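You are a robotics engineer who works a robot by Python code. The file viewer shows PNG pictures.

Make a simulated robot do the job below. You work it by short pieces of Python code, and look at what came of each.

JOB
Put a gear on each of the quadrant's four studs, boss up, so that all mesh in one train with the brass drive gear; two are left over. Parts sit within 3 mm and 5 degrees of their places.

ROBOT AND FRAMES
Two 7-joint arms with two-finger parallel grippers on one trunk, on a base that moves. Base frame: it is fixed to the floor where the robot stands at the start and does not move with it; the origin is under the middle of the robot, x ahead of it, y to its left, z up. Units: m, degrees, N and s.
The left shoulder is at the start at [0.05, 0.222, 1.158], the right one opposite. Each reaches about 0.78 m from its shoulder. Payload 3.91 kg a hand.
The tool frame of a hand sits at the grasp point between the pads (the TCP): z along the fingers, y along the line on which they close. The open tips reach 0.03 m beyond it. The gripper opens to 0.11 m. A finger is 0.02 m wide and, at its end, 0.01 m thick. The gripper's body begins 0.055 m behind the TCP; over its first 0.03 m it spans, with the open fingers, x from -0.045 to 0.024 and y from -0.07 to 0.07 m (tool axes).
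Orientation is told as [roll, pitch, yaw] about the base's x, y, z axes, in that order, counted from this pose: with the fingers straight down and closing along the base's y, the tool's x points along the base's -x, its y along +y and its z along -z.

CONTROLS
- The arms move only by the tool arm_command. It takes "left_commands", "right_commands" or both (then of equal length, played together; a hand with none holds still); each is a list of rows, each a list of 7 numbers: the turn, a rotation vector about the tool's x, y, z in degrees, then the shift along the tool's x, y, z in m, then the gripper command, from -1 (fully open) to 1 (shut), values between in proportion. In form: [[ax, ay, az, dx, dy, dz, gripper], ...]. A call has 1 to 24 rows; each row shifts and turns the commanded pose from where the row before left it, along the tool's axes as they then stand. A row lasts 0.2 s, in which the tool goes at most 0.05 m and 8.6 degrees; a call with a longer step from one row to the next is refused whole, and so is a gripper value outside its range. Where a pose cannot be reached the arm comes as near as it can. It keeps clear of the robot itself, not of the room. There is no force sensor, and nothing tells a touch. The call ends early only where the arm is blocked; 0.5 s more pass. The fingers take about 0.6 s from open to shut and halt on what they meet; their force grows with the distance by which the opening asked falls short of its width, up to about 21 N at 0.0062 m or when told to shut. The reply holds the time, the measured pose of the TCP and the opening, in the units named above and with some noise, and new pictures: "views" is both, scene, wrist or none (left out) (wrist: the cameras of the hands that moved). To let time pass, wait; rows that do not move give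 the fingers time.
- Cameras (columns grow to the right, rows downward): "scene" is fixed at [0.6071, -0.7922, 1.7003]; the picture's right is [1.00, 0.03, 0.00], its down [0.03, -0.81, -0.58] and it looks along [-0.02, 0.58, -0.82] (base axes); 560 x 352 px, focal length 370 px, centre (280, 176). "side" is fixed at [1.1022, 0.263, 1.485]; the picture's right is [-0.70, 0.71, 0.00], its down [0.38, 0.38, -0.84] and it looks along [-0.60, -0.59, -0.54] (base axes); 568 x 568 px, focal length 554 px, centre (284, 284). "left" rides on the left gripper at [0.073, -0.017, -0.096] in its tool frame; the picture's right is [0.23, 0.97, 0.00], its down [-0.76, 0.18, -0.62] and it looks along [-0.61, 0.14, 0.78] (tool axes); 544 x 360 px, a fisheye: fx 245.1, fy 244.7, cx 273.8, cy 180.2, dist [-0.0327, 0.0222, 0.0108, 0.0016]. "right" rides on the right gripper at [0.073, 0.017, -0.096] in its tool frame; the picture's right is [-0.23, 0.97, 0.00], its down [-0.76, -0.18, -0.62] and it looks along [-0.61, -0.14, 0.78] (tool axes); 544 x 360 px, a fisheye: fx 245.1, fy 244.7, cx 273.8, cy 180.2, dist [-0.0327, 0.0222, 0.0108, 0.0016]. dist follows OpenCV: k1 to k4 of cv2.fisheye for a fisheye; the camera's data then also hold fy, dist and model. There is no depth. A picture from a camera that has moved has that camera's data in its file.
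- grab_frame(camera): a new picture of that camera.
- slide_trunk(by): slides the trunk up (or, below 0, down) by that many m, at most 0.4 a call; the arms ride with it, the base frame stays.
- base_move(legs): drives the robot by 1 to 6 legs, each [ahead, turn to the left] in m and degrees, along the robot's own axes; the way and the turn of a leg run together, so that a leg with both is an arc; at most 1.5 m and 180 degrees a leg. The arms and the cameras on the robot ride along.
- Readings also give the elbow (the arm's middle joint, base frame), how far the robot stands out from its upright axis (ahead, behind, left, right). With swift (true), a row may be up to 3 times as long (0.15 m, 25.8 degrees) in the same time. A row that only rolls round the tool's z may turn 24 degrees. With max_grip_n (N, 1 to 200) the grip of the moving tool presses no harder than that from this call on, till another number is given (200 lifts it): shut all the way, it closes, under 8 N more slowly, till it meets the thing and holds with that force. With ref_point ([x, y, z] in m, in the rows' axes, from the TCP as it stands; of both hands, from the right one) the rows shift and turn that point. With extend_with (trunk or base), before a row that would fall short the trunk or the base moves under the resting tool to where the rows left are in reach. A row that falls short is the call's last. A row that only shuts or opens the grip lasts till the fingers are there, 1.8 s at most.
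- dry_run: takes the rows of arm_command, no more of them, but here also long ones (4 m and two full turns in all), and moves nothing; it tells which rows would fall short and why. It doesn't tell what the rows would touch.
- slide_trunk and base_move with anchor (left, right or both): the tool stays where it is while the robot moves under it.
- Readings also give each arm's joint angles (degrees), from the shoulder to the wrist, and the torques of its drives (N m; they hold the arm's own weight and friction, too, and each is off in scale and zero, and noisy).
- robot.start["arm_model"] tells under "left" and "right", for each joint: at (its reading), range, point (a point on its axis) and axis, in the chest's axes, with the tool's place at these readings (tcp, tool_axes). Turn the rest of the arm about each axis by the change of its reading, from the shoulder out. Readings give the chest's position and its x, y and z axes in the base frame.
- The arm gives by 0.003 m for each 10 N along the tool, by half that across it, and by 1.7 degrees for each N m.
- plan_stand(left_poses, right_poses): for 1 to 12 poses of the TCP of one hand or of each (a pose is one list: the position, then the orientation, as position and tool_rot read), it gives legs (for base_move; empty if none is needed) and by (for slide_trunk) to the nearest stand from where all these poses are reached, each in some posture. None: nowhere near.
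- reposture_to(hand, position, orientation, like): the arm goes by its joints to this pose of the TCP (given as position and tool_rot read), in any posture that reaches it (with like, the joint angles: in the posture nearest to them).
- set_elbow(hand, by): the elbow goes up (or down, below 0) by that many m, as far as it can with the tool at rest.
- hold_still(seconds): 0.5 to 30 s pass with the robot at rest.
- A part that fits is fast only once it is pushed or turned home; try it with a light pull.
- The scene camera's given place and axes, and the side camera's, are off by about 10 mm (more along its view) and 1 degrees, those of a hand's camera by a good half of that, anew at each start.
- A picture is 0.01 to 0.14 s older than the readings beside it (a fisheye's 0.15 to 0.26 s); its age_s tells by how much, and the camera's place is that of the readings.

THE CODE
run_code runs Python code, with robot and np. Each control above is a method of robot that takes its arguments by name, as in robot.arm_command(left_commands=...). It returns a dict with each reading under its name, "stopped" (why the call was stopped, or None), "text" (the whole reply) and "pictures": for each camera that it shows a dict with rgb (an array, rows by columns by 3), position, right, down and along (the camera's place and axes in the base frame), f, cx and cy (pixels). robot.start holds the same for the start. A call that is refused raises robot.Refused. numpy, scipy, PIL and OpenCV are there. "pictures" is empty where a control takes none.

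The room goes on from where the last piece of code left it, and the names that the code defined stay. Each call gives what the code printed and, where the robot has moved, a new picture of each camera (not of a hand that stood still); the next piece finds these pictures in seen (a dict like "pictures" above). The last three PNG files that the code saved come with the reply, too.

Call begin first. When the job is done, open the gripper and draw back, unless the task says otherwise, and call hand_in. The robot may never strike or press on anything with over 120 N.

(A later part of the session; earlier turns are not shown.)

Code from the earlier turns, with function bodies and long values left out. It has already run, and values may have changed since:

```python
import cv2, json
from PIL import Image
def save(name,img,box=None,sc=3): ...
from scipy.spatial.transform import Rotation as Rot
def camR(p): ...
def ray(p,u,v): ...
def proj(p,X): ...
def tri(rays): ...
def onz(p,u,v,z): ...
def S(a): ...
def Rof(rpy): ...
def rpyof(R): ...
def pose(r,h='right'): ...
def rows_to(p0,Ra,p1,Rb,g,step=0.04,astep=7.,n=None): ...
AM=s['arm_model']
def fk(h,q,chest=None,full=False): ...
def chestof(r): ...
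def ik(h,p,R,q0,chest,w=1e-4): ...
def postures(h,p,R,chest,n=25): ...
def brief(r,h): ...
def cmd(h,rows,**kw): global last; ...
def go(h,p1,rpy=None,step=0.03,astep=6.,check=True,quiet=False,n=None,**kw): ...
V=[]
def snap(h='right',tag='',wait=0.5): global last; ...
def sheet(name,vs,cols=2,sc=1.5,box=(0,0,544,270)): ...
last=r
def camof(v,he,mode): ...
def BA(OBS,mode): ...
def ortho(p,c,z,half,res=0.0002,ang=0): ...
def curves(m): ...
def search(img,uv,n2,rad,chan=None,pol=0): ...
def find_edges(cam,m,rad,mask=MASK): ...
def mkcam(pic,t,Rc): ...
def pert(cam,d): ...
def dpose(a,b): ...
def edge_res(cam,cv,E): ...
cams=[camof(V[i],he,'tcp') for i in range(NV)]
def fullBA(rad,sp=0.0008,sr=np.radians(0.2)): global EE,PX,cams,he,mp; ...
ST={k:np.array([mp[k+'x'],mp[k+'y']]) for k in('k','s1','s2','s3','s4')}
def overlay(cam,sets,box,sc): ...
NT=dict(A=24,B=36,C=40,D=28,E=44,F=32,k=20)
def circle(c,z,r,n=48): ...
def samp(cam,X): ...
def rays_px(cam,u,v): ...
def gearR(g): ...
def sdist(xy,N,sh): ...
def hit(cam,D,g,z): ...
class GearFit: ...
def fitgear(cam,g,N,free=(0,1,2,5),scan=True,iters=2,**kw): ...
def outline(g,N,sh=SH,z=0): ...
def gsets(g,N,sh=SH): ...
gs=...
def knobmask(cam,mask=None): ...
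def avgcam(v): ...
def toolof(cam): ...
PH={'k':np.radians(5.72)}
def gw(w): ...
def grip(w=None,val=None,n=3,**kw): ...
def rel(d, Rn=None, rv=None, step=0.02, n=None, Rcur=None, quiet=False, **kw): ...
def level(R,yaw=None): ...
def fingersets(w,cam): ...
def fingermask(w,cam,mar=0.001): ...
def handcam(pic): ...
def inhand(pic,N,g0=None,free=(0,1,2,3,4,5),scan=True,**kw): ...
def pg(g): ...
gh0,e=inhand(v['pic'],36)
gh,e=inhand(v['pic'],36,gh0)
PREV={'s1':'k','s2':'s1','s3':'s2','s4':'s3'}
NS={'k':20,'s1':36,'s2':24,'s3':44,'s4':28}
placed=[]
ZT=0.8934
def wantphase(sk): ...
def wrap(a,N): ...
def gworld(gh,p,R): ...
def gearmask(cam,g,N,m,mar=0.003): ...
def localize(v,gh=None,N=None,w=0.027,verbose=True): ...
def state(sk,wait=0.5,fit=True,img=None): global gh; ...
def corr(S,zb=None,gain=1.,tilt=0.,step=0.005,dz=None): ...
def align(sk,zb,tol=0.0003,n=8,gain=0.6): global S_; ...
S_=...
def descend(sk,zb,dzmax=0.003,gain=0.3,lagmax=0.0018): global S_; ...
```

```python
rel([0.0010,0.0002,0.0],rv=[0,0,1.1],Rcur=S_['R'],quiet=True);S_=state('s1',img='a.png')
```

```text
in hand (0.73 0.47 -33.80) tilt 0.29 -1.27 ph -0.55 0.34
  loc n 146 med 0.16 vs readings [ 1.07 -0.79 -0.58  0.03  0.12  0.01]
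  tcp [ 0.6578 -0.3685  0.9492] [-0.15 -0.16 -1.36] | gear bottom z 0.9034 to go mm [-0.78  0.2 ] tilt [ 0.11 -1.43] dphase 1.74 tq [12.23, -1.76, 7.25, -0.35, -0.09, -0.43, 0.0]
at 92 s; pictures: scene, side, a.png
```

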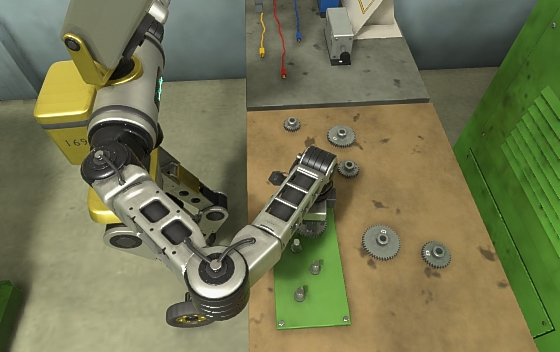

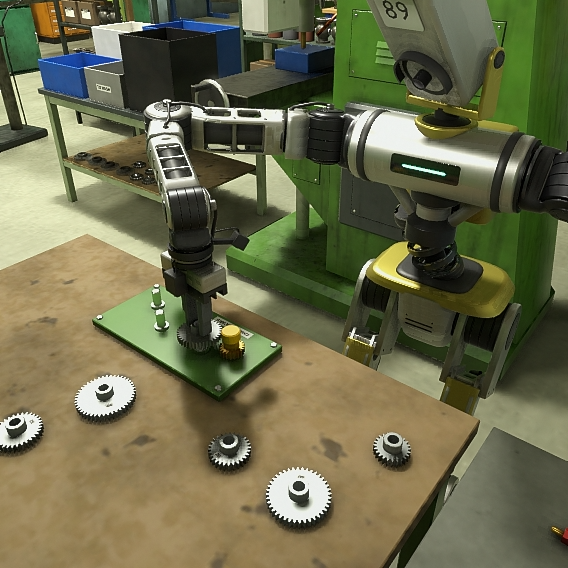

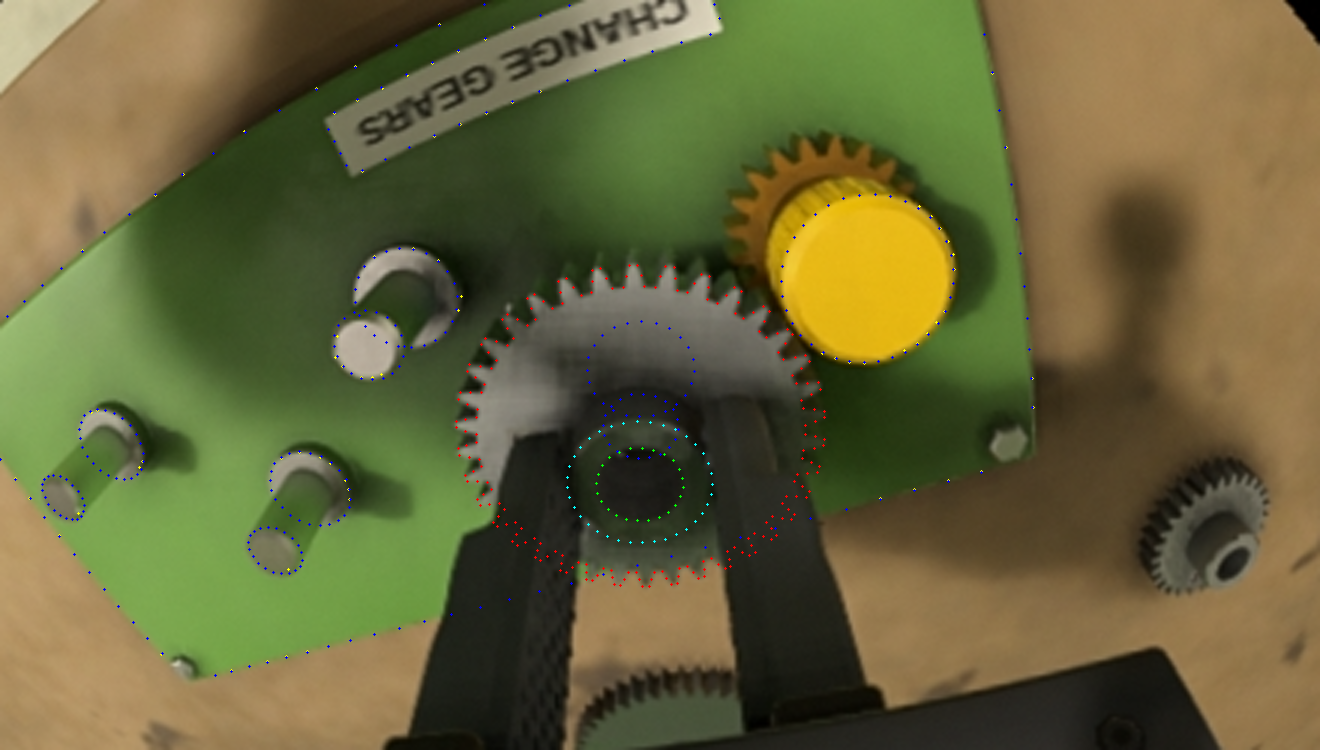

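```python
rel([-0.0002,0.0,-0.003],rv=[0,0,1.2],Rcur=S_['R'],quiet=True,n=3);S_=state('s1',img='a.png')
```

```text
in hand (0.92 0.37 -34.00) tilt -0.19 -1.69 ph -2.44 0.35
  loc n 145 med 0.16 vs readings [ 0.34  0.01  0.14 -0.02 -0.05 -0.01]
  tcp [ 0.6575 -0.3683  0.9457] [ 0.06 -0.1  -0.15] | gear bottom z 0.8997 to go mm [-0.66  0.01] tilt [-0.14 -1.79] dphase 2.42 tq [12.27, -0.45, 7.25, -0.27, 0.04, -0.13, -0.02]
at 94 s; pictures: scene, right, side, a.png
```

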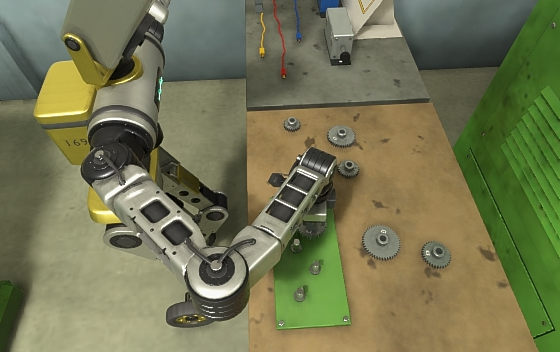

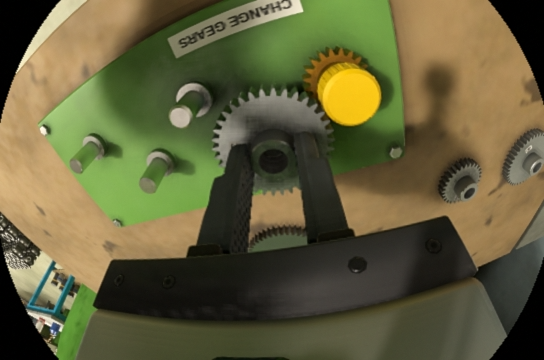

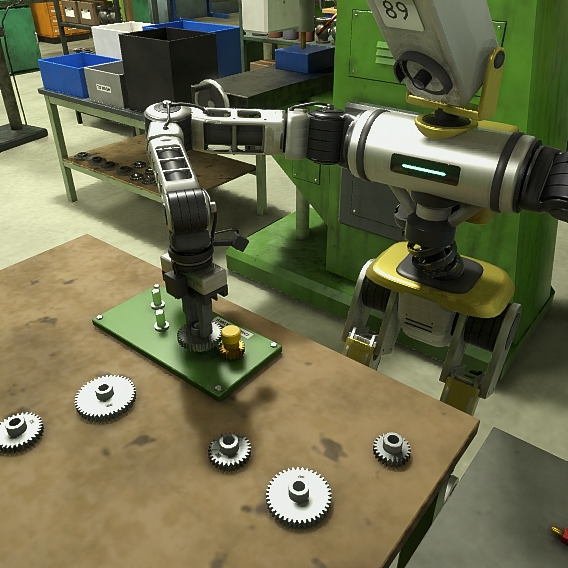

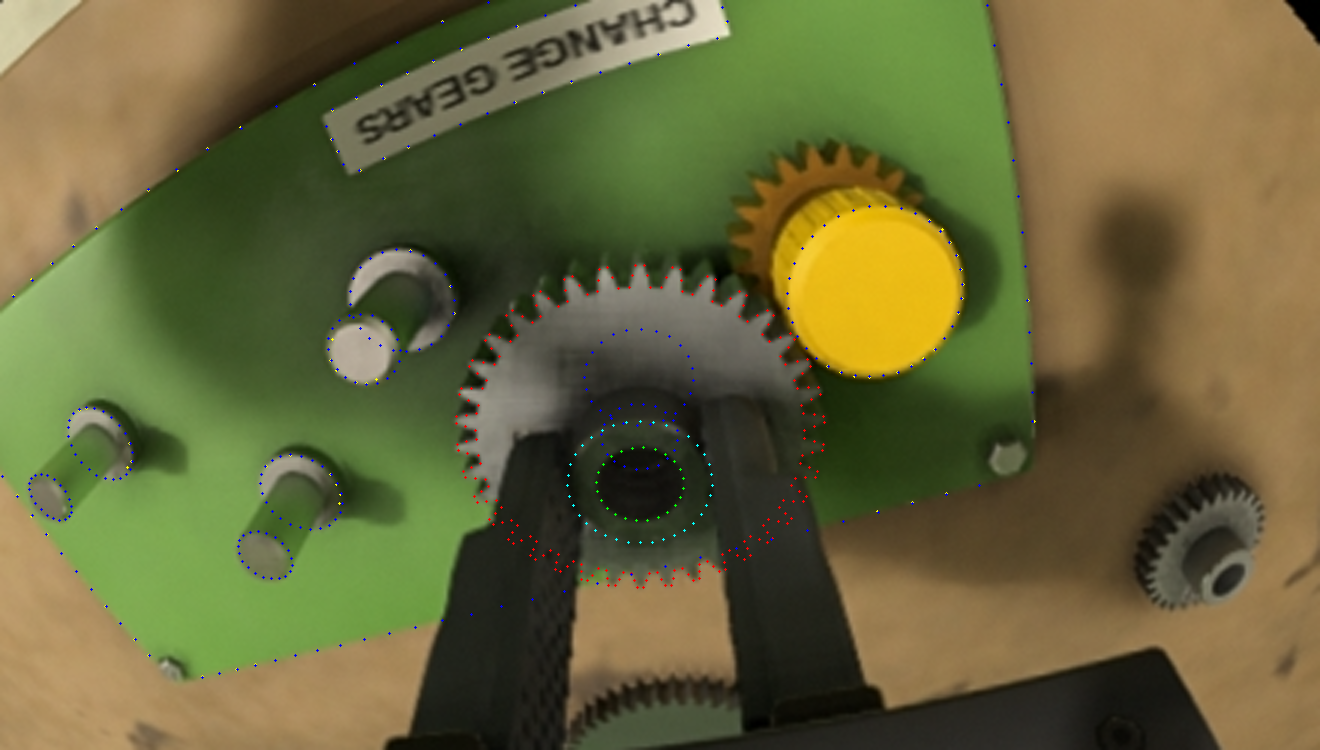

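```python
print([(v['r']['time'],v['r']['right_grip_width']) for v in V[-12:]])
S_=state('s1',wait=1.0)
rel([0,0,0],rv=[0,0,2.4],Rcur=S_['R'],quiet=True,n=2);S_=state('s1',img='a.png');print(last['right_grip_width'])
```

```text
[(82.1, 0.0263), (83.2, 0.0263), (84.0, 0.0263), (84.8, 0.0263), (85.8, 0.0263), (86.8, 0.0263), (87.8, 0.0263), (88.8, 0.0263), (89.9, 0.0263), (91.1, 0.0262), (92.1, 0.0261), (93.7, 0.0263)]
  in hand (0.76 0.41 -33.88) tilt -0.11 -1.38 ph -2.70 0.37
  loc n 148 med 0.15 vs readings [ 0.28  0.04  0.11  0.01 -0.07 -0.06]
  tcp [ 0.6575 -0.3683  0.9457] [ 0.1  -0.13 -0.21] | gear bottom z 0.8998 to go mm [-0.47 -0.01] tilt [-0.02 -1.51] dphase 2.74 tq [12.65, -0.75, 7.14, -0.32, 0.03, -0.04, -0.03]
  in hand (0.52 0.46 -34.05) tilt 0.19 0.30 ph -4.60 0.36
  loc n 146 med 0.15 vs readings [ 0.93 -0.19  0.97 -0.03  0.07 -0.01]
  tcp [ 0.6584 -0.368   0.9452] [-0.35  0.17  2.1 ] | gear bottom z 0.8992 to go mm [-0.48 -0.1 ] tilt [-0.18  0.46] dphase 2.33 tq [12.63, -1.64, 7.51, -0.21, 0.08, -0.67, -0.04]
0.0258
at 96 s; pictures: scene, side, a.png
```

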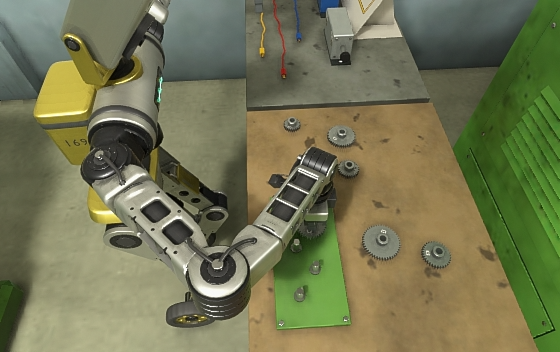

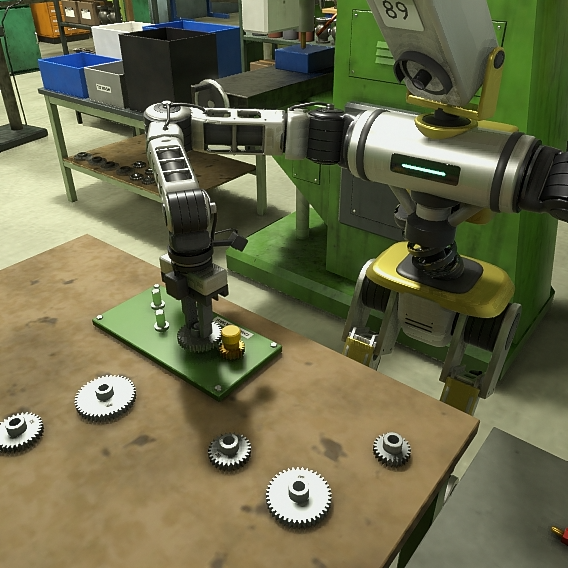

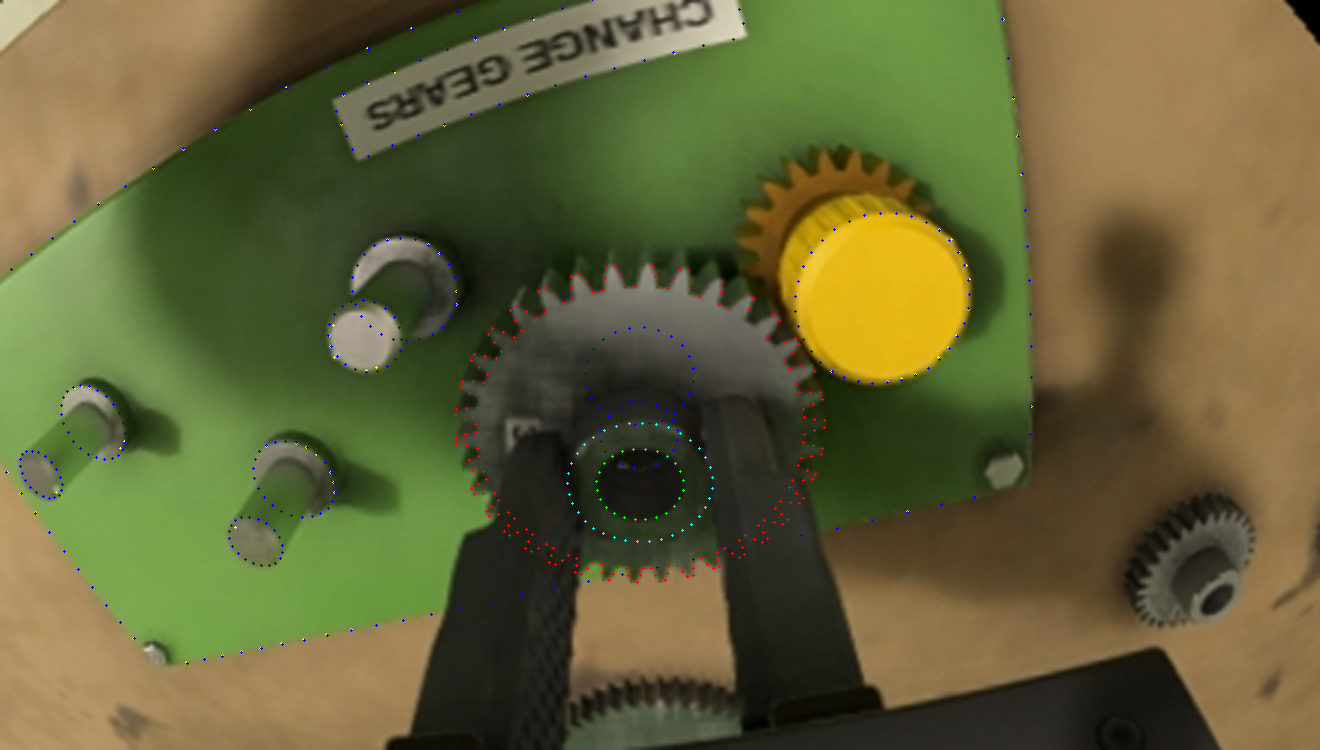

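```python
rel([-0.0003,0,0],rv=[0,0,2.3],Rcur=S_['R'],quiet=True,n=2);S_=state('s1',img='a.png');print(last['right_grip_width'])
S_=state('s1',wait=1.0);print(last['right_grip_width'])
```

```text
in hand (0.53 0.45 -34.10) tilt 0.12 0.28 ph -4.64 0.32
  loc n 146 med 0.14 vs readings [ 1.12  0.21  0.69 -0.06 -0.06  0.05]
  tcp [ 0.658  -0.3681  0.9449] [-0.27 -0.19  4.4 ] | gear bottom z 0.8988 to go mm [-0.41 -0.09] tilt [-0.15  0.07] dphase 0.07 tq [12.37, -1.9, 7.41, 0.0, 0.25, -0.54, -0.03]
0.0258
  in hand (0.53 0.45 -34.09) tilt 0.11 0.28 ph -4.64 0.33
  loc n 148 med 0.14 vs readings [ 1.08  0.13  0.68 -0.06 -0.07  0.05]
  tcp [ 0.658  -0.3681  0.9449] [-0.27 -0.21  4.4 ] | gear bottom z 0.8988 to go mm [-0.4  -0.06] tilt [-0.16  0.06] dphase 0.07 tq [12.44, -1.77, 7.51, 0.05, 0.26, -0.55, -0.04]
0.0258
at 98 s; pictures: scene, side, a.png
```

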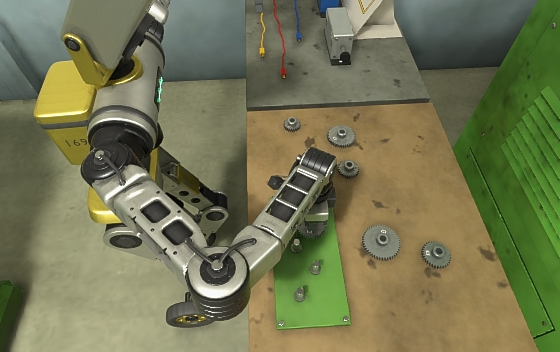

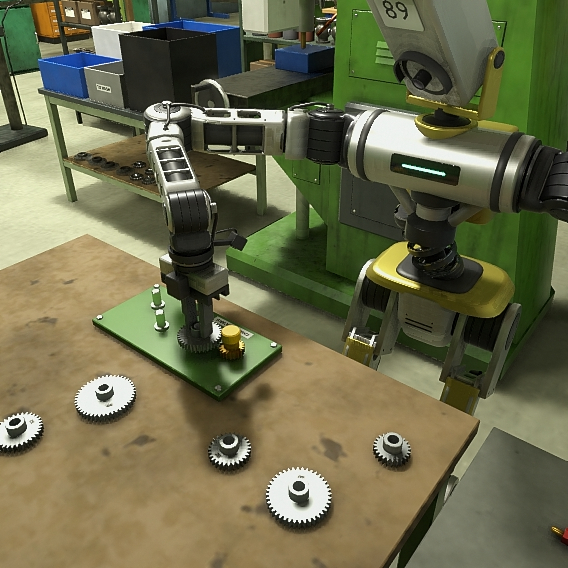

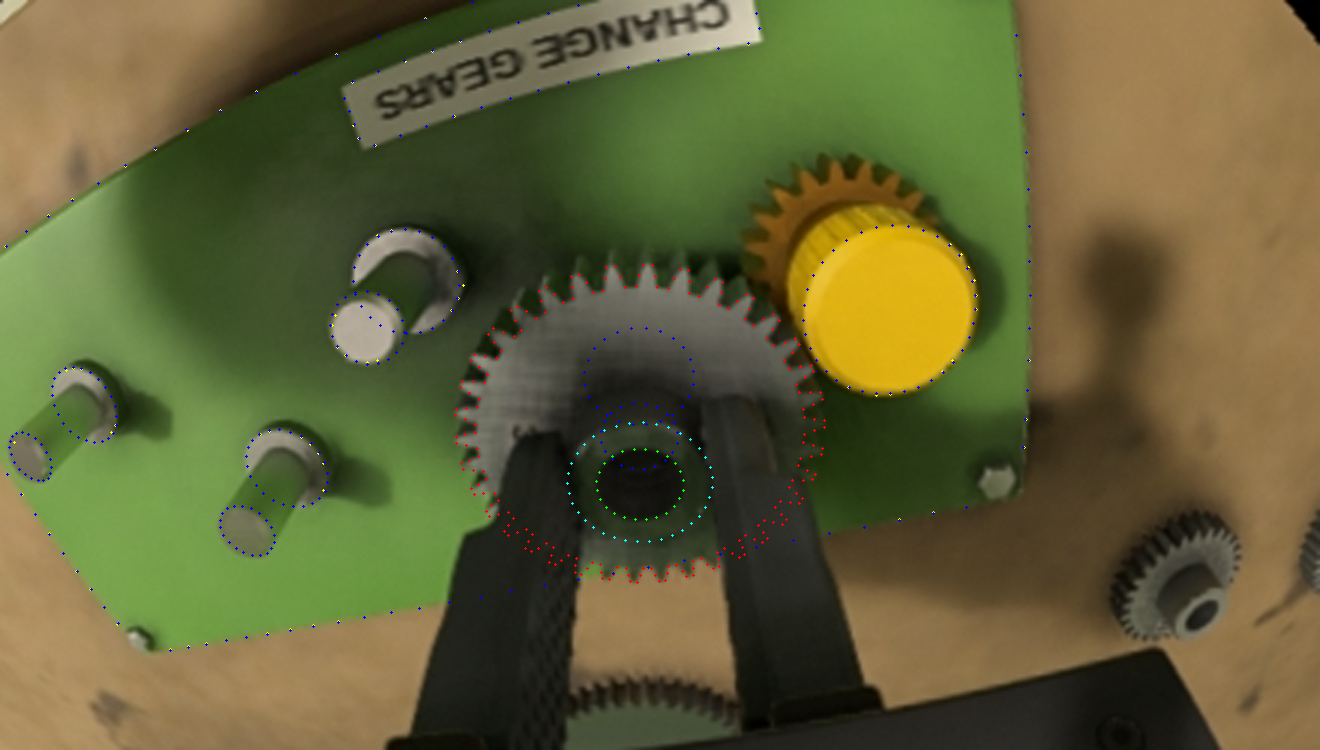

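```python
def axes(h,q,chest):
    m=AM[h];T=np.eye(3);A=[]
    for i in range(7):
        a=np.array(m['axis'][i]);a=a/np.linalg.norm(a);A.append(chest[1]@T@a);T=T@Rot.from_rotvec(a*np.radians(q[i]-m['at'][i])).as_matrix()
    return A
TQ0=np.array([0.035,0.04])
def side(r=None):
    r=r or last;q=r['right_joint angles'];A=axes('right',q,chestof(r));lev=np.array([0,0,-0.228])
    J=np.array([np.cross(A[i],lev)[:2] for i in(4,5)])
    return -np.linalg.solve(J,np.array(r['right_joint torques'][4:6])-TQ0)   # force on the gear, base x,y
for v in V[-9:]: print(v['r']['time'],side(v['r']).round(1))
def insert(sk,zb,dzmax=0.003,lagmax=0.002,kf=0.00015):
    global S_
    lag=0
    while S_['bot'][2]>zb+0.0007:
        dz=max(-dzmax,zb-S_['bot'][2]);z0=S_['bot'][2];F=side();t=S_['g'][3:5]
        d=np.clip(F*kf,-0.0005,0.0005)+np.clip(0.3*0.02*np.array([-t[1],t[0]])*(np.degrees(np.linalg.norm(t))>1),-0.0005,0.0005)
        a=np.degrees(S_['dph']);a=a*0.8 if abs(a)>0.35 else 0
        rel([*d,dz],rv=[0,0,a],Rcur=S_['R'],quiet=True,step=0.0015);S_=state(sk,img='a.png');lag+=S_['bot'][2]-z0-dz
        print('lag mm %.2f'%(lag*1000),'side N',side().round(1),'w',last['right_grip_width'])
        if lag>lagmax or np.degrees(np.linalg.norm(S_['g'][3:5]))>2.5: print('HALT');return False
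    return True
insert('s1',0.889)
```

```text
88.8 [ 0. -0.]
89.9 [2.3 0. ]
91.1 [ 0.  -0.4]
92.1 [-1.4 -1.6]
93.7 [-0.3 -0.7]
94.7 [-0.2 -0.3]
95.8 [-1.3 -2.9]
96.9 [-0.3 -2.7]
97.9 [-0.3 -2.8]
  in hand (0.51 0.46 -34.03) tilt 0.13 0.21 ph -4.63 0.32
  loc n 145 med 0.14 vs readings [ 0.68 -0.16 -0.56 -0.05 -0.07  0.01]
  tcp [ 0.6578 -0.3681  0.9431] [-0.27 -0.33  4.4 ] | gear bottom z 0.8971 to go mm [-0.31 -0.08] tilt [-0.13 -0.13] dphase 0.07 tq [11.9, -1.4, 7.06, 0.54, 0.59, -0.4, -0.04]
lag mm 1.30 side N [ 1.3 -2.8] w 0.0258
  in hand (0.52 0.46 -34.02) tilt 0.20 0.18 ph -4.61 0.35
  loc n 145 med 0.15 vs readings [ 1.36 -0.63  0.57 -0.09 -0.04  0.05]
  tcp [ 0.6581 -0.3681  0.9391] [-0.29 -0.2   4.44] | gear bottom z 0.8931 to go mm [-0.52 -0.07] tilt [-0.08 -0.02] dphase 0.00 tq [12.33, -1.52, 7.34, 0.18, 0.28, -0.56, -0.03]
lag mm 0.29 side N [-0.2 -2.8] w 0.0258
  in hand (0.51 0.45 -34.03) tilt 0.14 0.25 ph -4.63 0.37
  loc n 145 med 0.15 vs readings [ 1.1  -0.56  0.31 -0.03 -0.01 -0.03]
  tcp [ 0.6583 -0.3684  0.9368] [-0.04 -0.11  4.42] | gear bottom z 0.8907 to go mm [-0.59  0.04] tilt [0.09 0.14] dphase 0.04 tq [12.86, -0.95, 7.27, -0.85, -0.43, -0.32, -0.03]
lag mm 0.92 side N [-2.6 -0.4] w 0.0258
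  in hand (0.52 0.44 -34.07) tilt 0.22 0.31 ph -4.63 0.37
  loc n 145 med 0.15 vs readings [ 0.68 -0.78  0.34  0.01 -0.04 -0.03]
  tcp [ 0.6582 -0.3683  0.9349] [-0.07 -0.27  4.43] | gear bottom z 0.8888 to go mm [-0.63 -0.01] tilt [0.15 0.05] dphase 0.02 tq [12.51, -0.32, 7.21, -0.41, -0.09, -0.13, -0.03]
lag mm 0.74 side N [-0.8 -0.4] w 0.0258
at 103 s; pictures: scene, right, side, a.png
```

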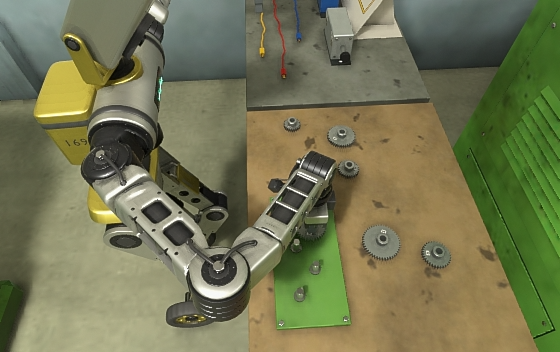

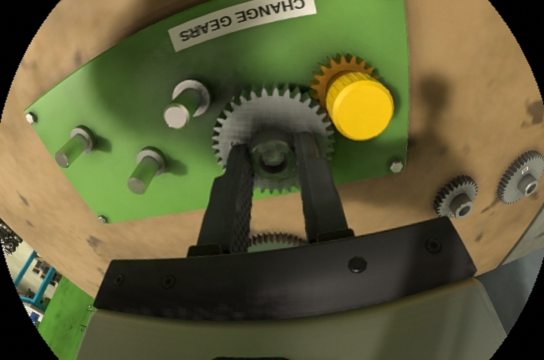

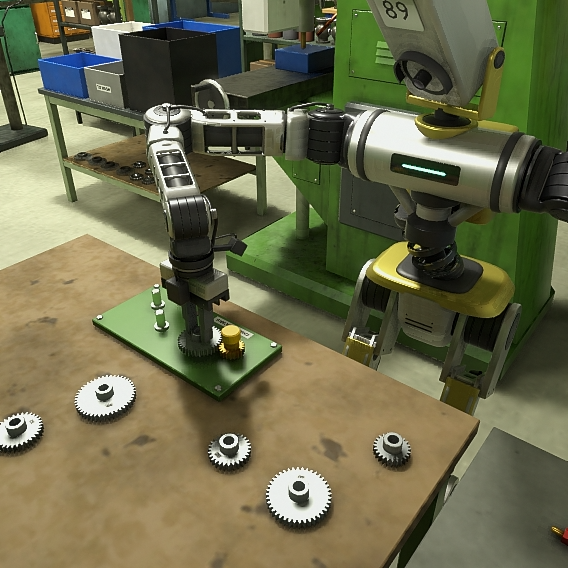

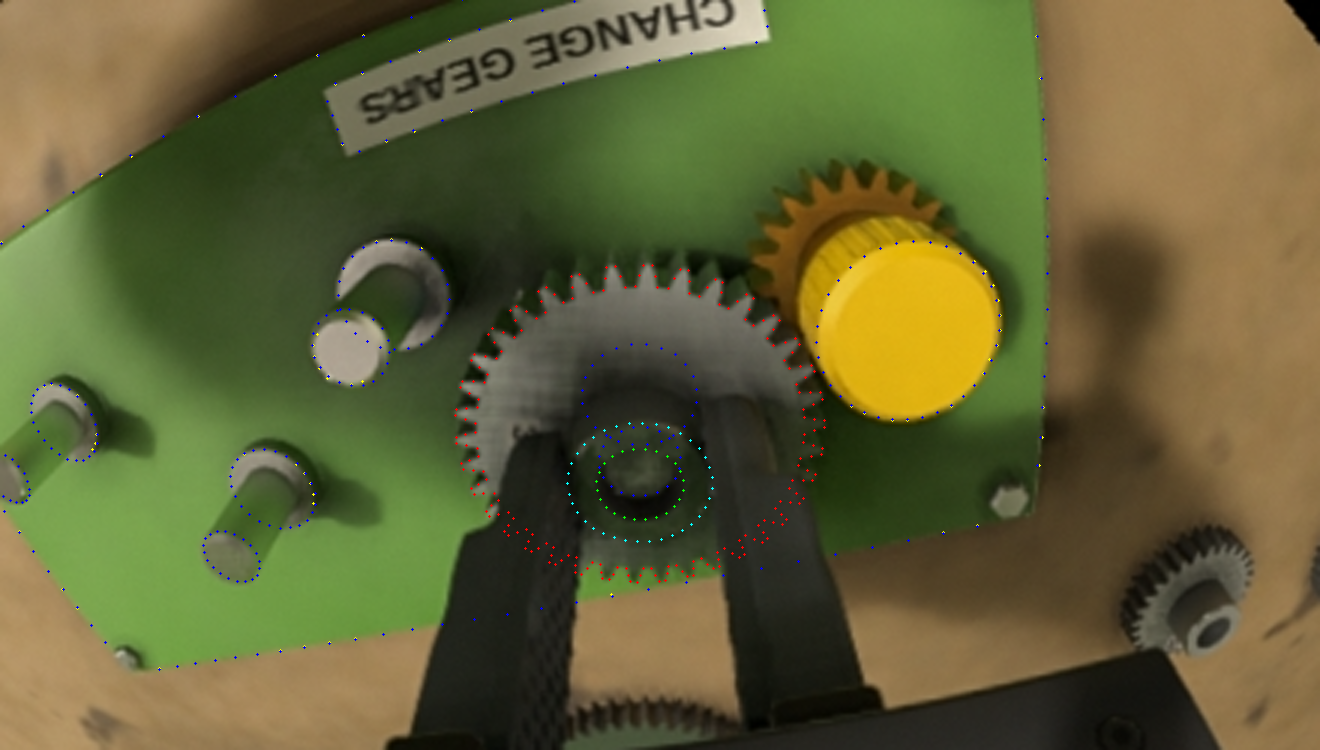

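```python
insert('s1',0.878,dzmax=0.0025,lagmax=0.0022)
```

```text
in hand (0.54 0.46 -34.11) tilt 0.11 0.38 ph -4.64 0.38
  loc n 146 med 0.17 vs readings [-0.19 -0.6   0.39 -0.03 -0.02 -0.02]
  tcp [ 0.6582 -0.3685  0.9329] [-0.05 -0.27  4.4 ] | gear bottom z 0.8868 to go mm [-0.65  0.15] tilt [0.05 0.11] dphase 0.07 tq [12.84, -1.02, 7.1, -0.24, -0.09, -0.03, -0.03]
lag mm 0.45 side N [-0.6 -0. ] w 0.0258
  in hand (0.35 0.53 -33.67) tilt 0.31 1.03 ph -4.62 0.50
  loc n 147 med 0.16 vs readings [-0.06 -0.93 -0.5  -0.02  0.04 -0.06]
  tcp [ 0.6581 -0.3682  0.9301] [-0.07 -0.25  4.43] | gear bottom z 0.8844 to go mm [-0.22 -0.19] tilt [0.18 0.79] dphase 0.02 tq [12.5, -0.31, 7.09, -0.08, -0.01, -0.13, -0.04]
lag mm 0.62 side N [-0.5 -0.6] w 0.0258
  in hand (0.80 0.38 -34.69) tilt -0.00 0.26 ph -4.68 0.43
  loc n 149 med 0.15 vs readings [ 0.34  0.58 -0.75 -0.03 -0.09 -0.05]
  tcp [ 0.6581 -0.3683  0.9281] [-0.05 -0.3   4.41] | gear bottom z 0.8814 to go mm [-0.85  0.01] tilt [-0.05 -0.04] dphase 0.10 tq [12.69, -0.32, 7.2, -0.14, 0.0, -0.06, -0.02]
lag mm 0.07 side N [-0.3 -0.3] w 0.0258
  in hand (0.20 0.54 -33.26) tilt 0.70 1.15 ph -4.56 0.46
  loc n 148 med 0.14 vs readings [ 1.3  -0.38 -0.22 -0.05 -0.06 -0.01]
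  tcp [ 0.6577 -0.3683  0.9267] [-0.07 -0.44  4.42] | gear bottom z 0.8814 to go mm [ 0.24 -0.25] tilt [0.58 0.76] dphase -0.04 tq [11.5, -0.33, 6.25, 0.03, 0.09, -0.06, -0.03]
lag mm 2.59 side N [ 0.  -0.5] w 0.0258
HALT
at 108 s; pictures: scene, right, side, a.png
```

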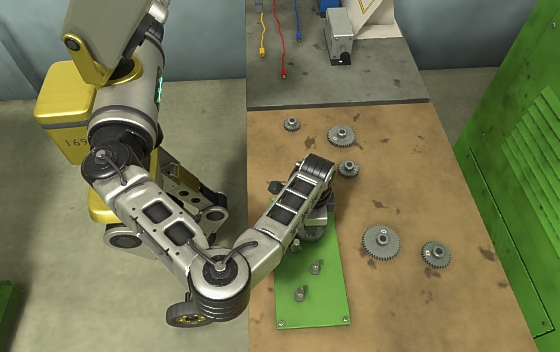

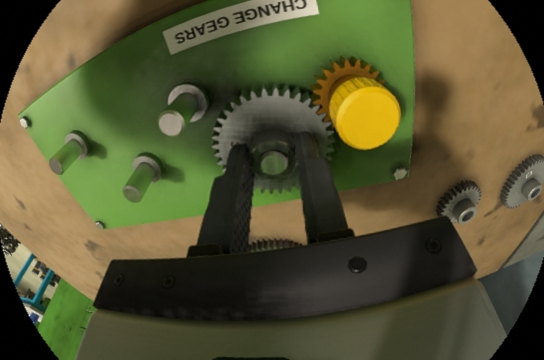

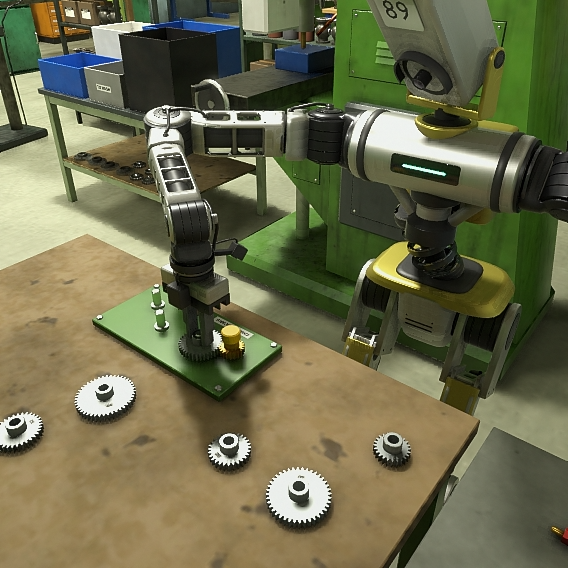

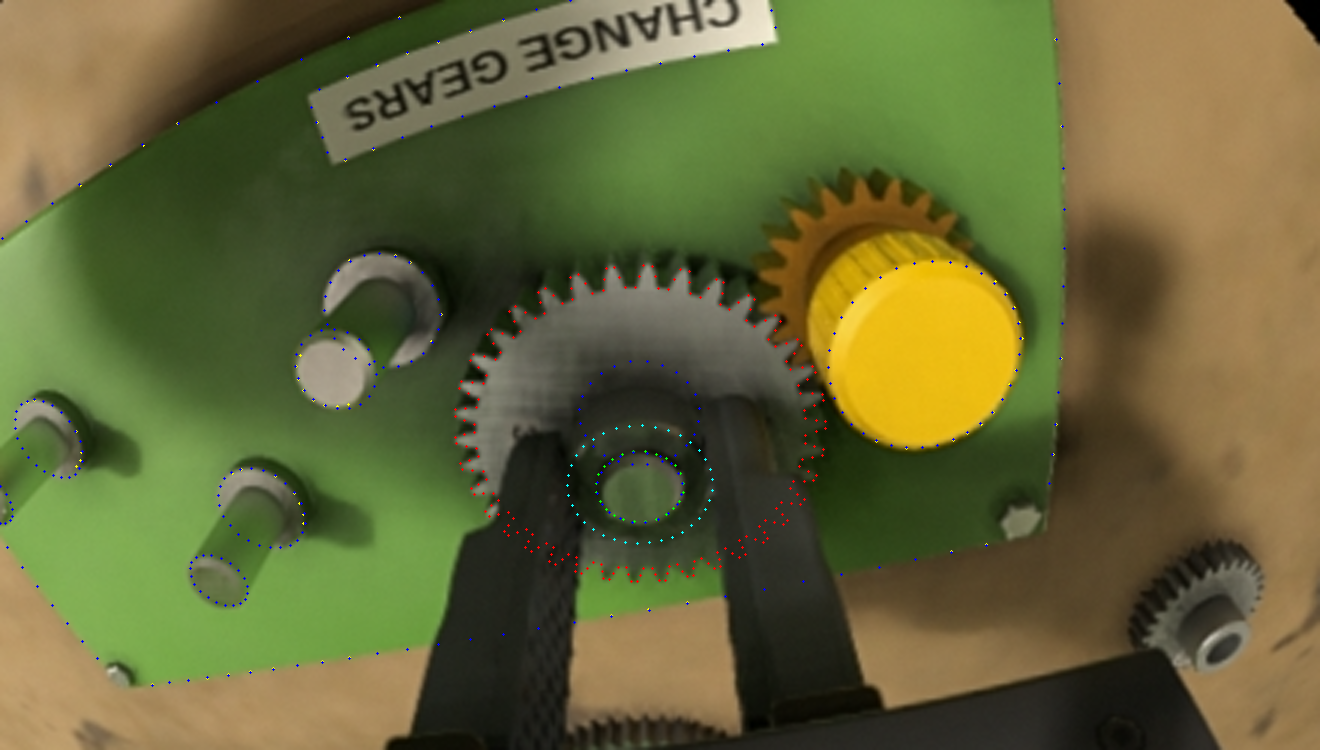

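```python
def release(sk):
    grip(0.037);rel([0,0,0.02],step=0.01,quiet=True);rel([0,0,0.03],step=0.02,quiet=True);grip(0.06)
    placed.append(sk)
def survey(v,w,img='a.png',keys=None):
    cam=localize(v,w=w);m0=knobmask(cam,fingermask(w,cam));sets=[];out={}
    for k in keys or ['k']+placed:
        m=m0.copy()
        for j in ['k']+placed:
            if j!=k:
                X=np.vstack([circle(ST[j],ZT,NS[j]*.001+0.0025)]);cv2.fillConvexPoly(m,cv2.convexHull(proj(cam,X).round().astype(np.int32)),0)
                X=np.vstack([circle(ST[j],z,0.015) for z in(ZT,0.912)]);cv2.fillConvexPoly(m,cv2.convexHull(proj(cam,X).round().astype(np.int32)),0)
        try:
            g,e=fitgear(cam,[*ST[k],ZT,0,0,PH.get(k,0)],NS[k],free=(2,5) if k=='k' else(0,1,2,5),mask=m,bore=False)
        except Exception as ex: print(k,'no fit');continue
        out[k]=g;sets+=gsets(g,NS[k])[:1]
        print(k,'off mm',((g[:3]-np.r_[ST[k],ZT])*1000).round(2),'phase %.2f'%(np.degrees(g[5])%(360/NS[k])),'res %.2f'%e,'' if k=='k' or PREV[k] not in PH else 'mesh err %.2f'%np.degrees(wrap(g[5]-wantphase(k),NS[k])))
    if img: Image.fromarray(overlay(cam,sets,np.array([60,0,500,250]),3)).save(img)
    return out
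release('s1');v=snap();o=survey(v,0.06);PH['s1']=o['s1'][5]
```

```text
right [0.657, -0.3673, 0.9263] [0.0, -0.3, 4.4] w 0.0368 q [94.6, 55.1, -103.3, 109.2, -90.9, 80.0, -121.6] chest z 1.1541  
right [0.6568, -0.3666, 0.9731] [0.0, -0.4, 4.4] w 0.0601 q [100.8, 55.3, -101.9, 109.6, -85.5, 85.0, -122.1] chest z 1.1542  
  loc n 164 med 0.19 vs readings [ 1.41 -0.77  0.18  0.01 -0.02 -0.04]
k off mm [0.   0.   0.69] phase 5.91 res 0.38 
s1 off mm [ 0.21 -0.   -0.92] phase 9.79 res 0.30 mesh err -0.03
at 112 s; pictures: scene, right, side, a.png
```

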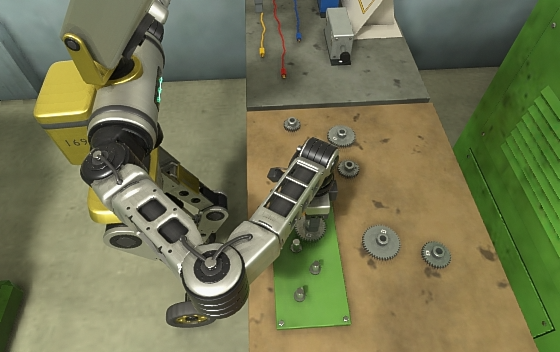

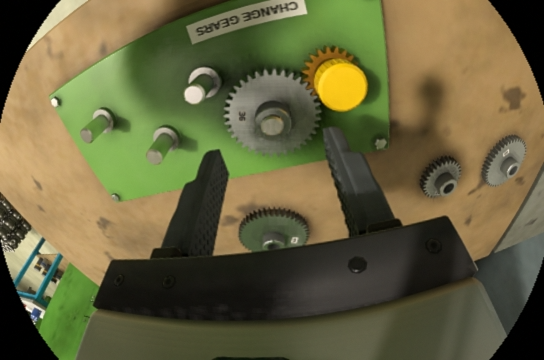

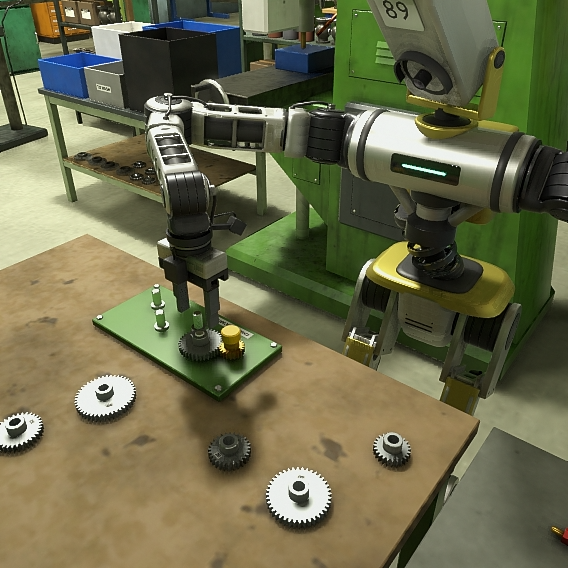

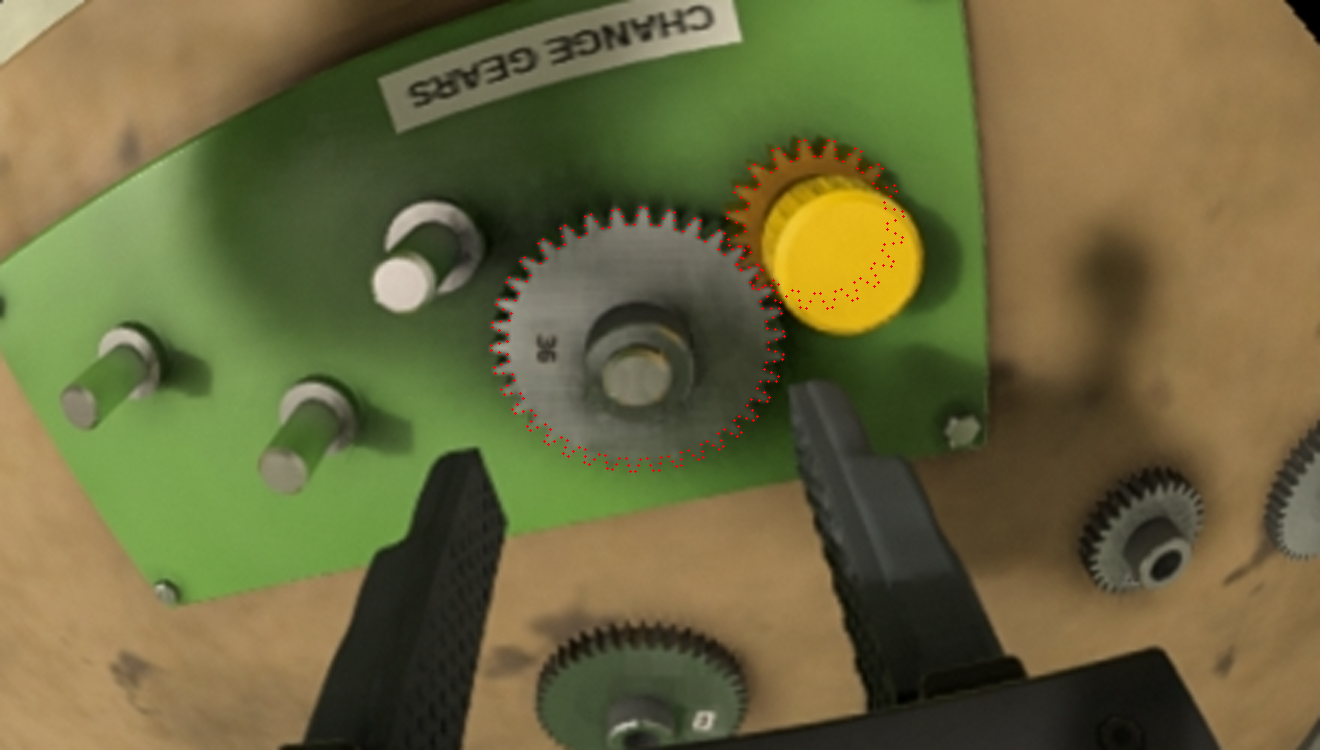

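```python
ims=[ortho(v['cam'],ST['s1'],0.893,0.04,0.0002),ortho(cams[16],gs[0],0.8722,0.04),ortho(cams[17],gs[2],0.8722,0.04),ortho(cams[14],gs[5],0.8722,0.04),ortho(cams[15],gs[4],0.8722,0.04),ortho(cams[13],gs[4],0.8722,0.04),ortho(cams[1],gs[4],0.8722,0.04),ortho(cams[10],gs[4],0.8722,0.04)]
out=[]
for im in ims:
    im=np.clip(im.astype(float)*1.3,0,255).astype(np.uint8)
    for a in range(0,360,30): cv2.line(im,(200+int(60*np.cos(np.radians(a))),200-int(60*np.sin(np.radians(a)))),(200+int(200*np.cos(np.radians(a))),200-int(200*np.sin(np.radians(a)))),(255,0,0),1)
    out.append(im)
Image.fromarray(np.vstack([np.hstack(out[:4]),np.hstack(out[4:])])).save('a.png')
```

```text
at 112 s; pictures: a.png
```

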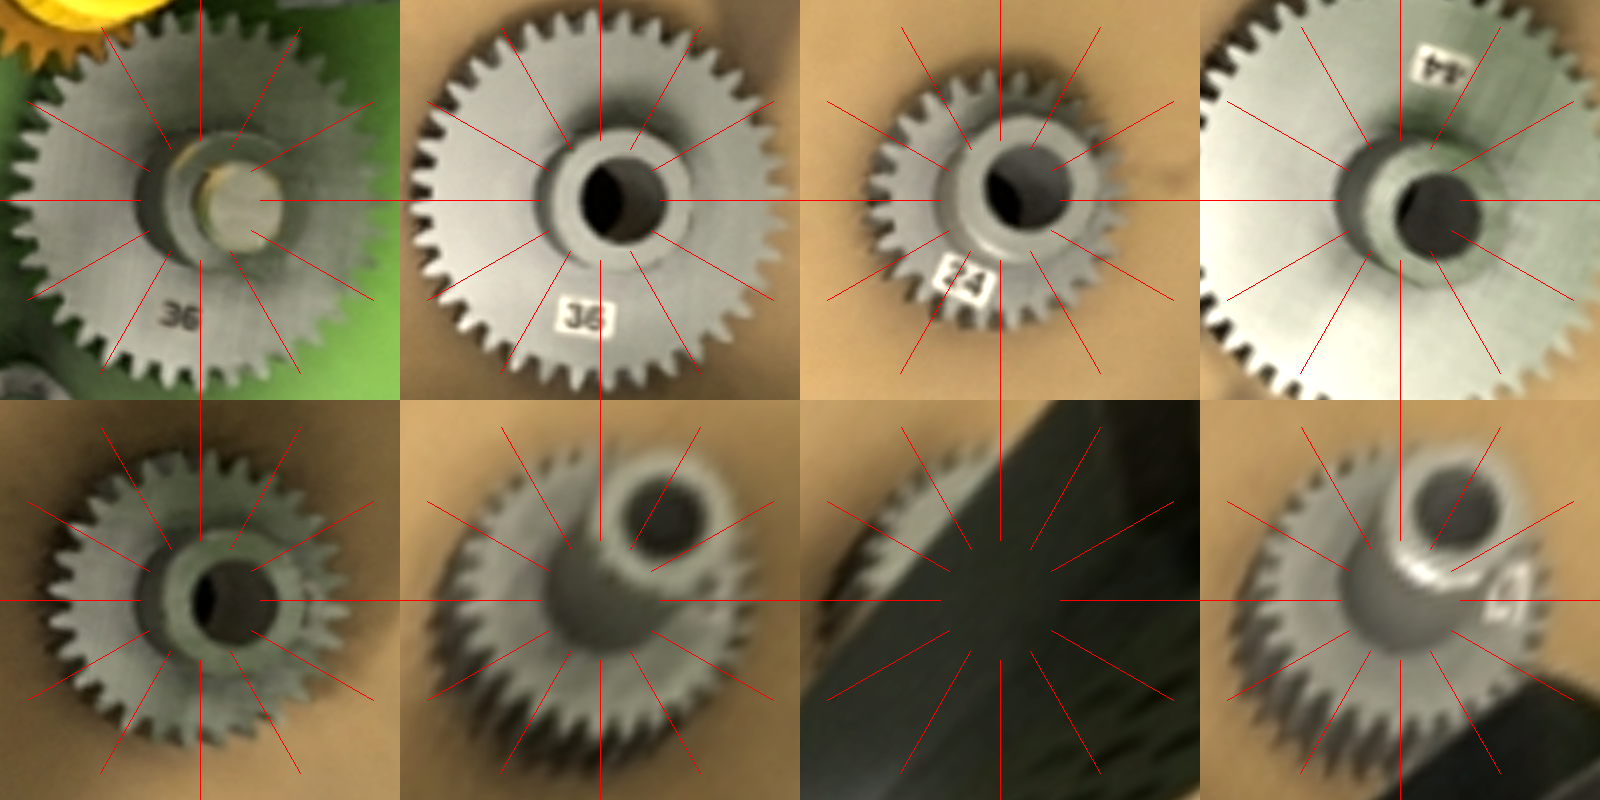

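```python
def approach(k,g,yaw):
    N=NT[k];g=np.array(g)
    p=pose(last)[0]
    if p[2]<0.975: go('right',[p[0],p[1],0.98],quiet=True)
    go('right',[g[0],g[1],0.98],[0,0,yaw],quiet=True);grip(0.05)
    go('right',[g[0],g[1],0.927],[0,0,yaw],quiet=True,step=0.02)
    for zt in(0.045,0.0335,0.0335,0.0335):
        v=snap();cam=avgcam(v);g,e=fitgear(cam,g,N,mask=fingermask(0.05,cam));p,R=toolof(cam);t=R.T@(g[:3]-p)
        print('gear',pg(g),'%.2f'%e,'tool rpy',rpyof(R).round(2),'in tool',(t*1000).round(2))
        if e>0.6: raise RuntimeError('bad fit')
        if zt==0.0335 and abs(t[2]-zt)<0.001 and np.hypot(t[0],t[1]-0.0004)<0.0009: break
        rel(R@(t-[0,0.0004,zt]),rv=0.6*level(R,yaw),Rcur=R,step=0.008,quiet=True)
    else:
        v=snap();cam=avgcam(v);g,e=fitgear(cam,g,N,mask=fingermask(0.05,cam));p,R=toolof(cam);print('in tool',(R.T@(g[:3]-p)*1000).round(2))
    Image.fromarray(overlay(cam,fingersets(0.05,cam)+gsets(g,N),np.array([170,70,390,250]),4)).save('b.png')
    return g
gA=approach('A',gs[2],20.3)
```

```text
right [0.6037, -0.0063, 0.9798] [-0.2, 0.2, 20.6] w 0.0501 q [97.1, -11.0, -96.0, 66.0, -80.6, 86.5, -115.4] chest z 1.1534  
gear (606.37 -6.33 872.39) tilt 0.00 0.00 ph 5.40 0.42 tool rpy [ 0.17  0.03 20.03] in tool [-0.48  1.79 56.66]
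gear (607.18 -6.82 872.62) tilt 0.00 0.00 ph 5.43 0.43 tool rpy [ 0.18  0.05 20.07] in tool [ 1.59 -0.04 44.91]
gear (606.79 -6.63 872.26) tilt 0.00 0.00 ph 5.54 0.46 tool rpy [ 0.16  0.08 20.58] in tool [-0.59  0.88 33.69]
at 121 s; pictures: scene, right, side, b.png
```

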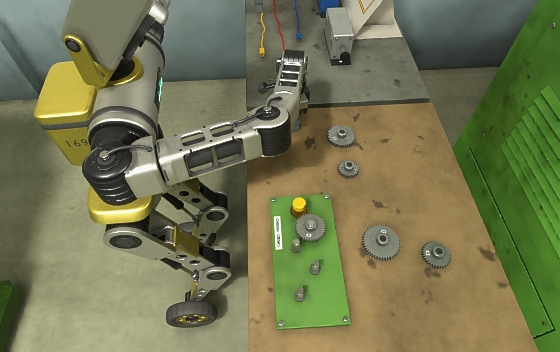

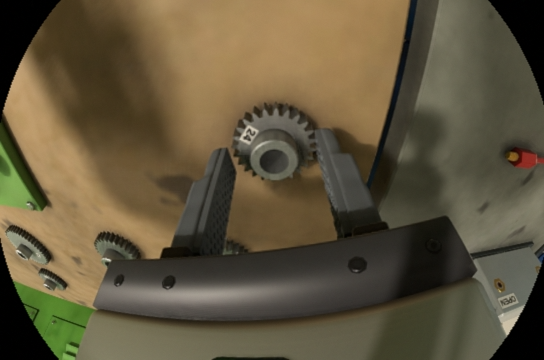

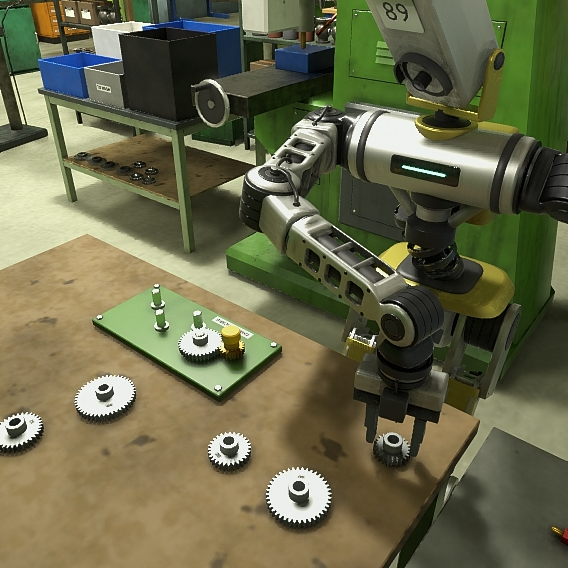

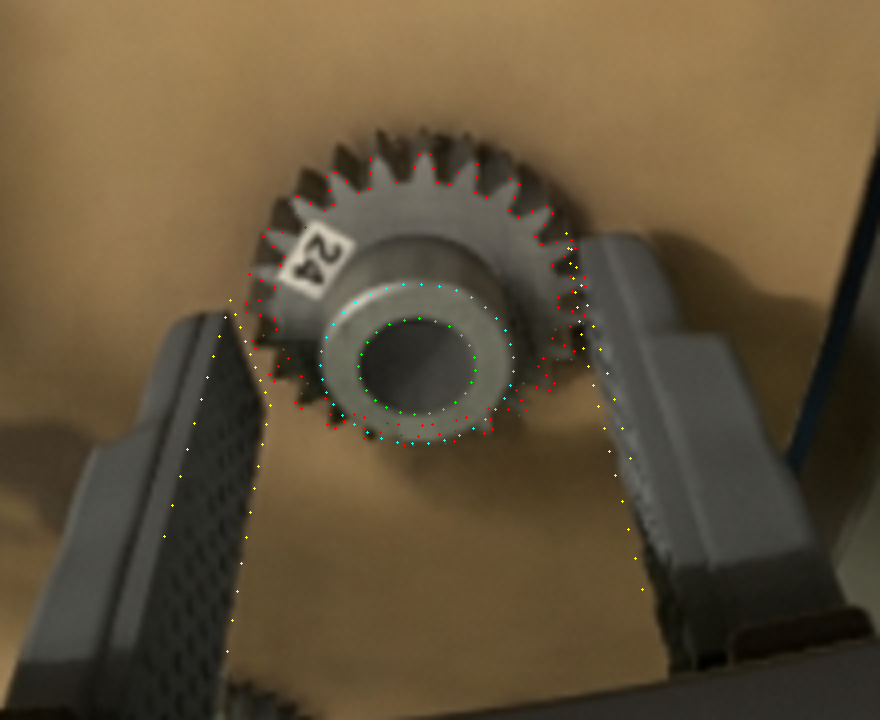

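```python
def take(N):
    global gh,gh0
    grip(0.034);grip(val=1.0,n=2);v=snap()
    gh0,e=inhand(v['pic'],N,free=(0,1,2,5));print('on table',pg(gh0),'%.2f'%e,last['right_grip_width'])
    if not 0.024<last['right_grip_width']<0.028: raise RuntimeError('grip')
    rel([0,0,0.01],step=0.005,quiet=True);rel([0,0,0.07],step=0.02);v=snap()
    gh,e=inhand(v['pic'],N,gh0,scan=False);print('lifted',pg(gh),'%.2f'%e,last['right_grip_width'])
    if e>0.6: raise RuntimeError('fit')
def carry(sk,yaw0=0):
    global S_
    yaw=yaw0+np.degrees(wrap(wantphase(sk)-gh[5]-np.radians(yaw0),NS[sk]));print('yaw',yaw)
    go('right',[*(ST[sk]-gh[:2]),0.985],[0,0,yaw],step=0.025);S_=state(sk,img='a.png')
take(24);carry('s2')
```

```text
right [0.6066, -0.0085, 0.9067] [0.2, 0.1, 20.6] w 0.0341 q [89.6, -11.3, -101.3, 65.0, -85.5, 79.5, -115.8] chest z 1.1534  
right [0.6065, -0.0083, 0.9068] [0.1, 0.1, 20.6] w 0.026 q [89.6, -11.3, -101.3, 64.9, -85.5, 79.6, -115.8] chest z 1.1534  
on table (0.81 0.24 -34.61) tilt 0.00 0.00 ph -0.26 0.38 0.026
right [0.6044, -0.009, 0.9865] [0.1, 0.1, 20.6] w 0.026 q [97.5, -10.2, -95.1, 66.8, -80.5, 86.9, -115.3] chest z 1.1534  
lifted (0.79 0.38 -34.31) tilt 0.53 -0.58 ph 0.14 0.36 0.026
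yaw -3.3546641746819796
right [0.6218, -0.4178, 0.9859] [0.0, -0.2, -3.5] w 0.026 q [101.8, 67.8, -99.9, 118.6, -85.8, 88.6, -117.1] chest z 1.1573  
  in hand (0.31 0.53 -33.44) tilt 0.04 -0.80 ph -0.36 0.53
  loc n 118 med 0.10 vs readings [ 0.46 -0.81 -0.01  0.04 -0.04 -0.17]
  tcp [ 0.6224 -0.4177  0.9866] [ 0.03 -0.23 -3.68] | gear bottom z 0.9412 to go mm [ 1.24 -0.06] tilt [ 0.   -1.04] dphase 0.82 tq [9.84, -2.02, 6.22, -0.57, 0.02, 0.01, -0.03]
at 130 s; pictures: scene, right, side, a.png
```

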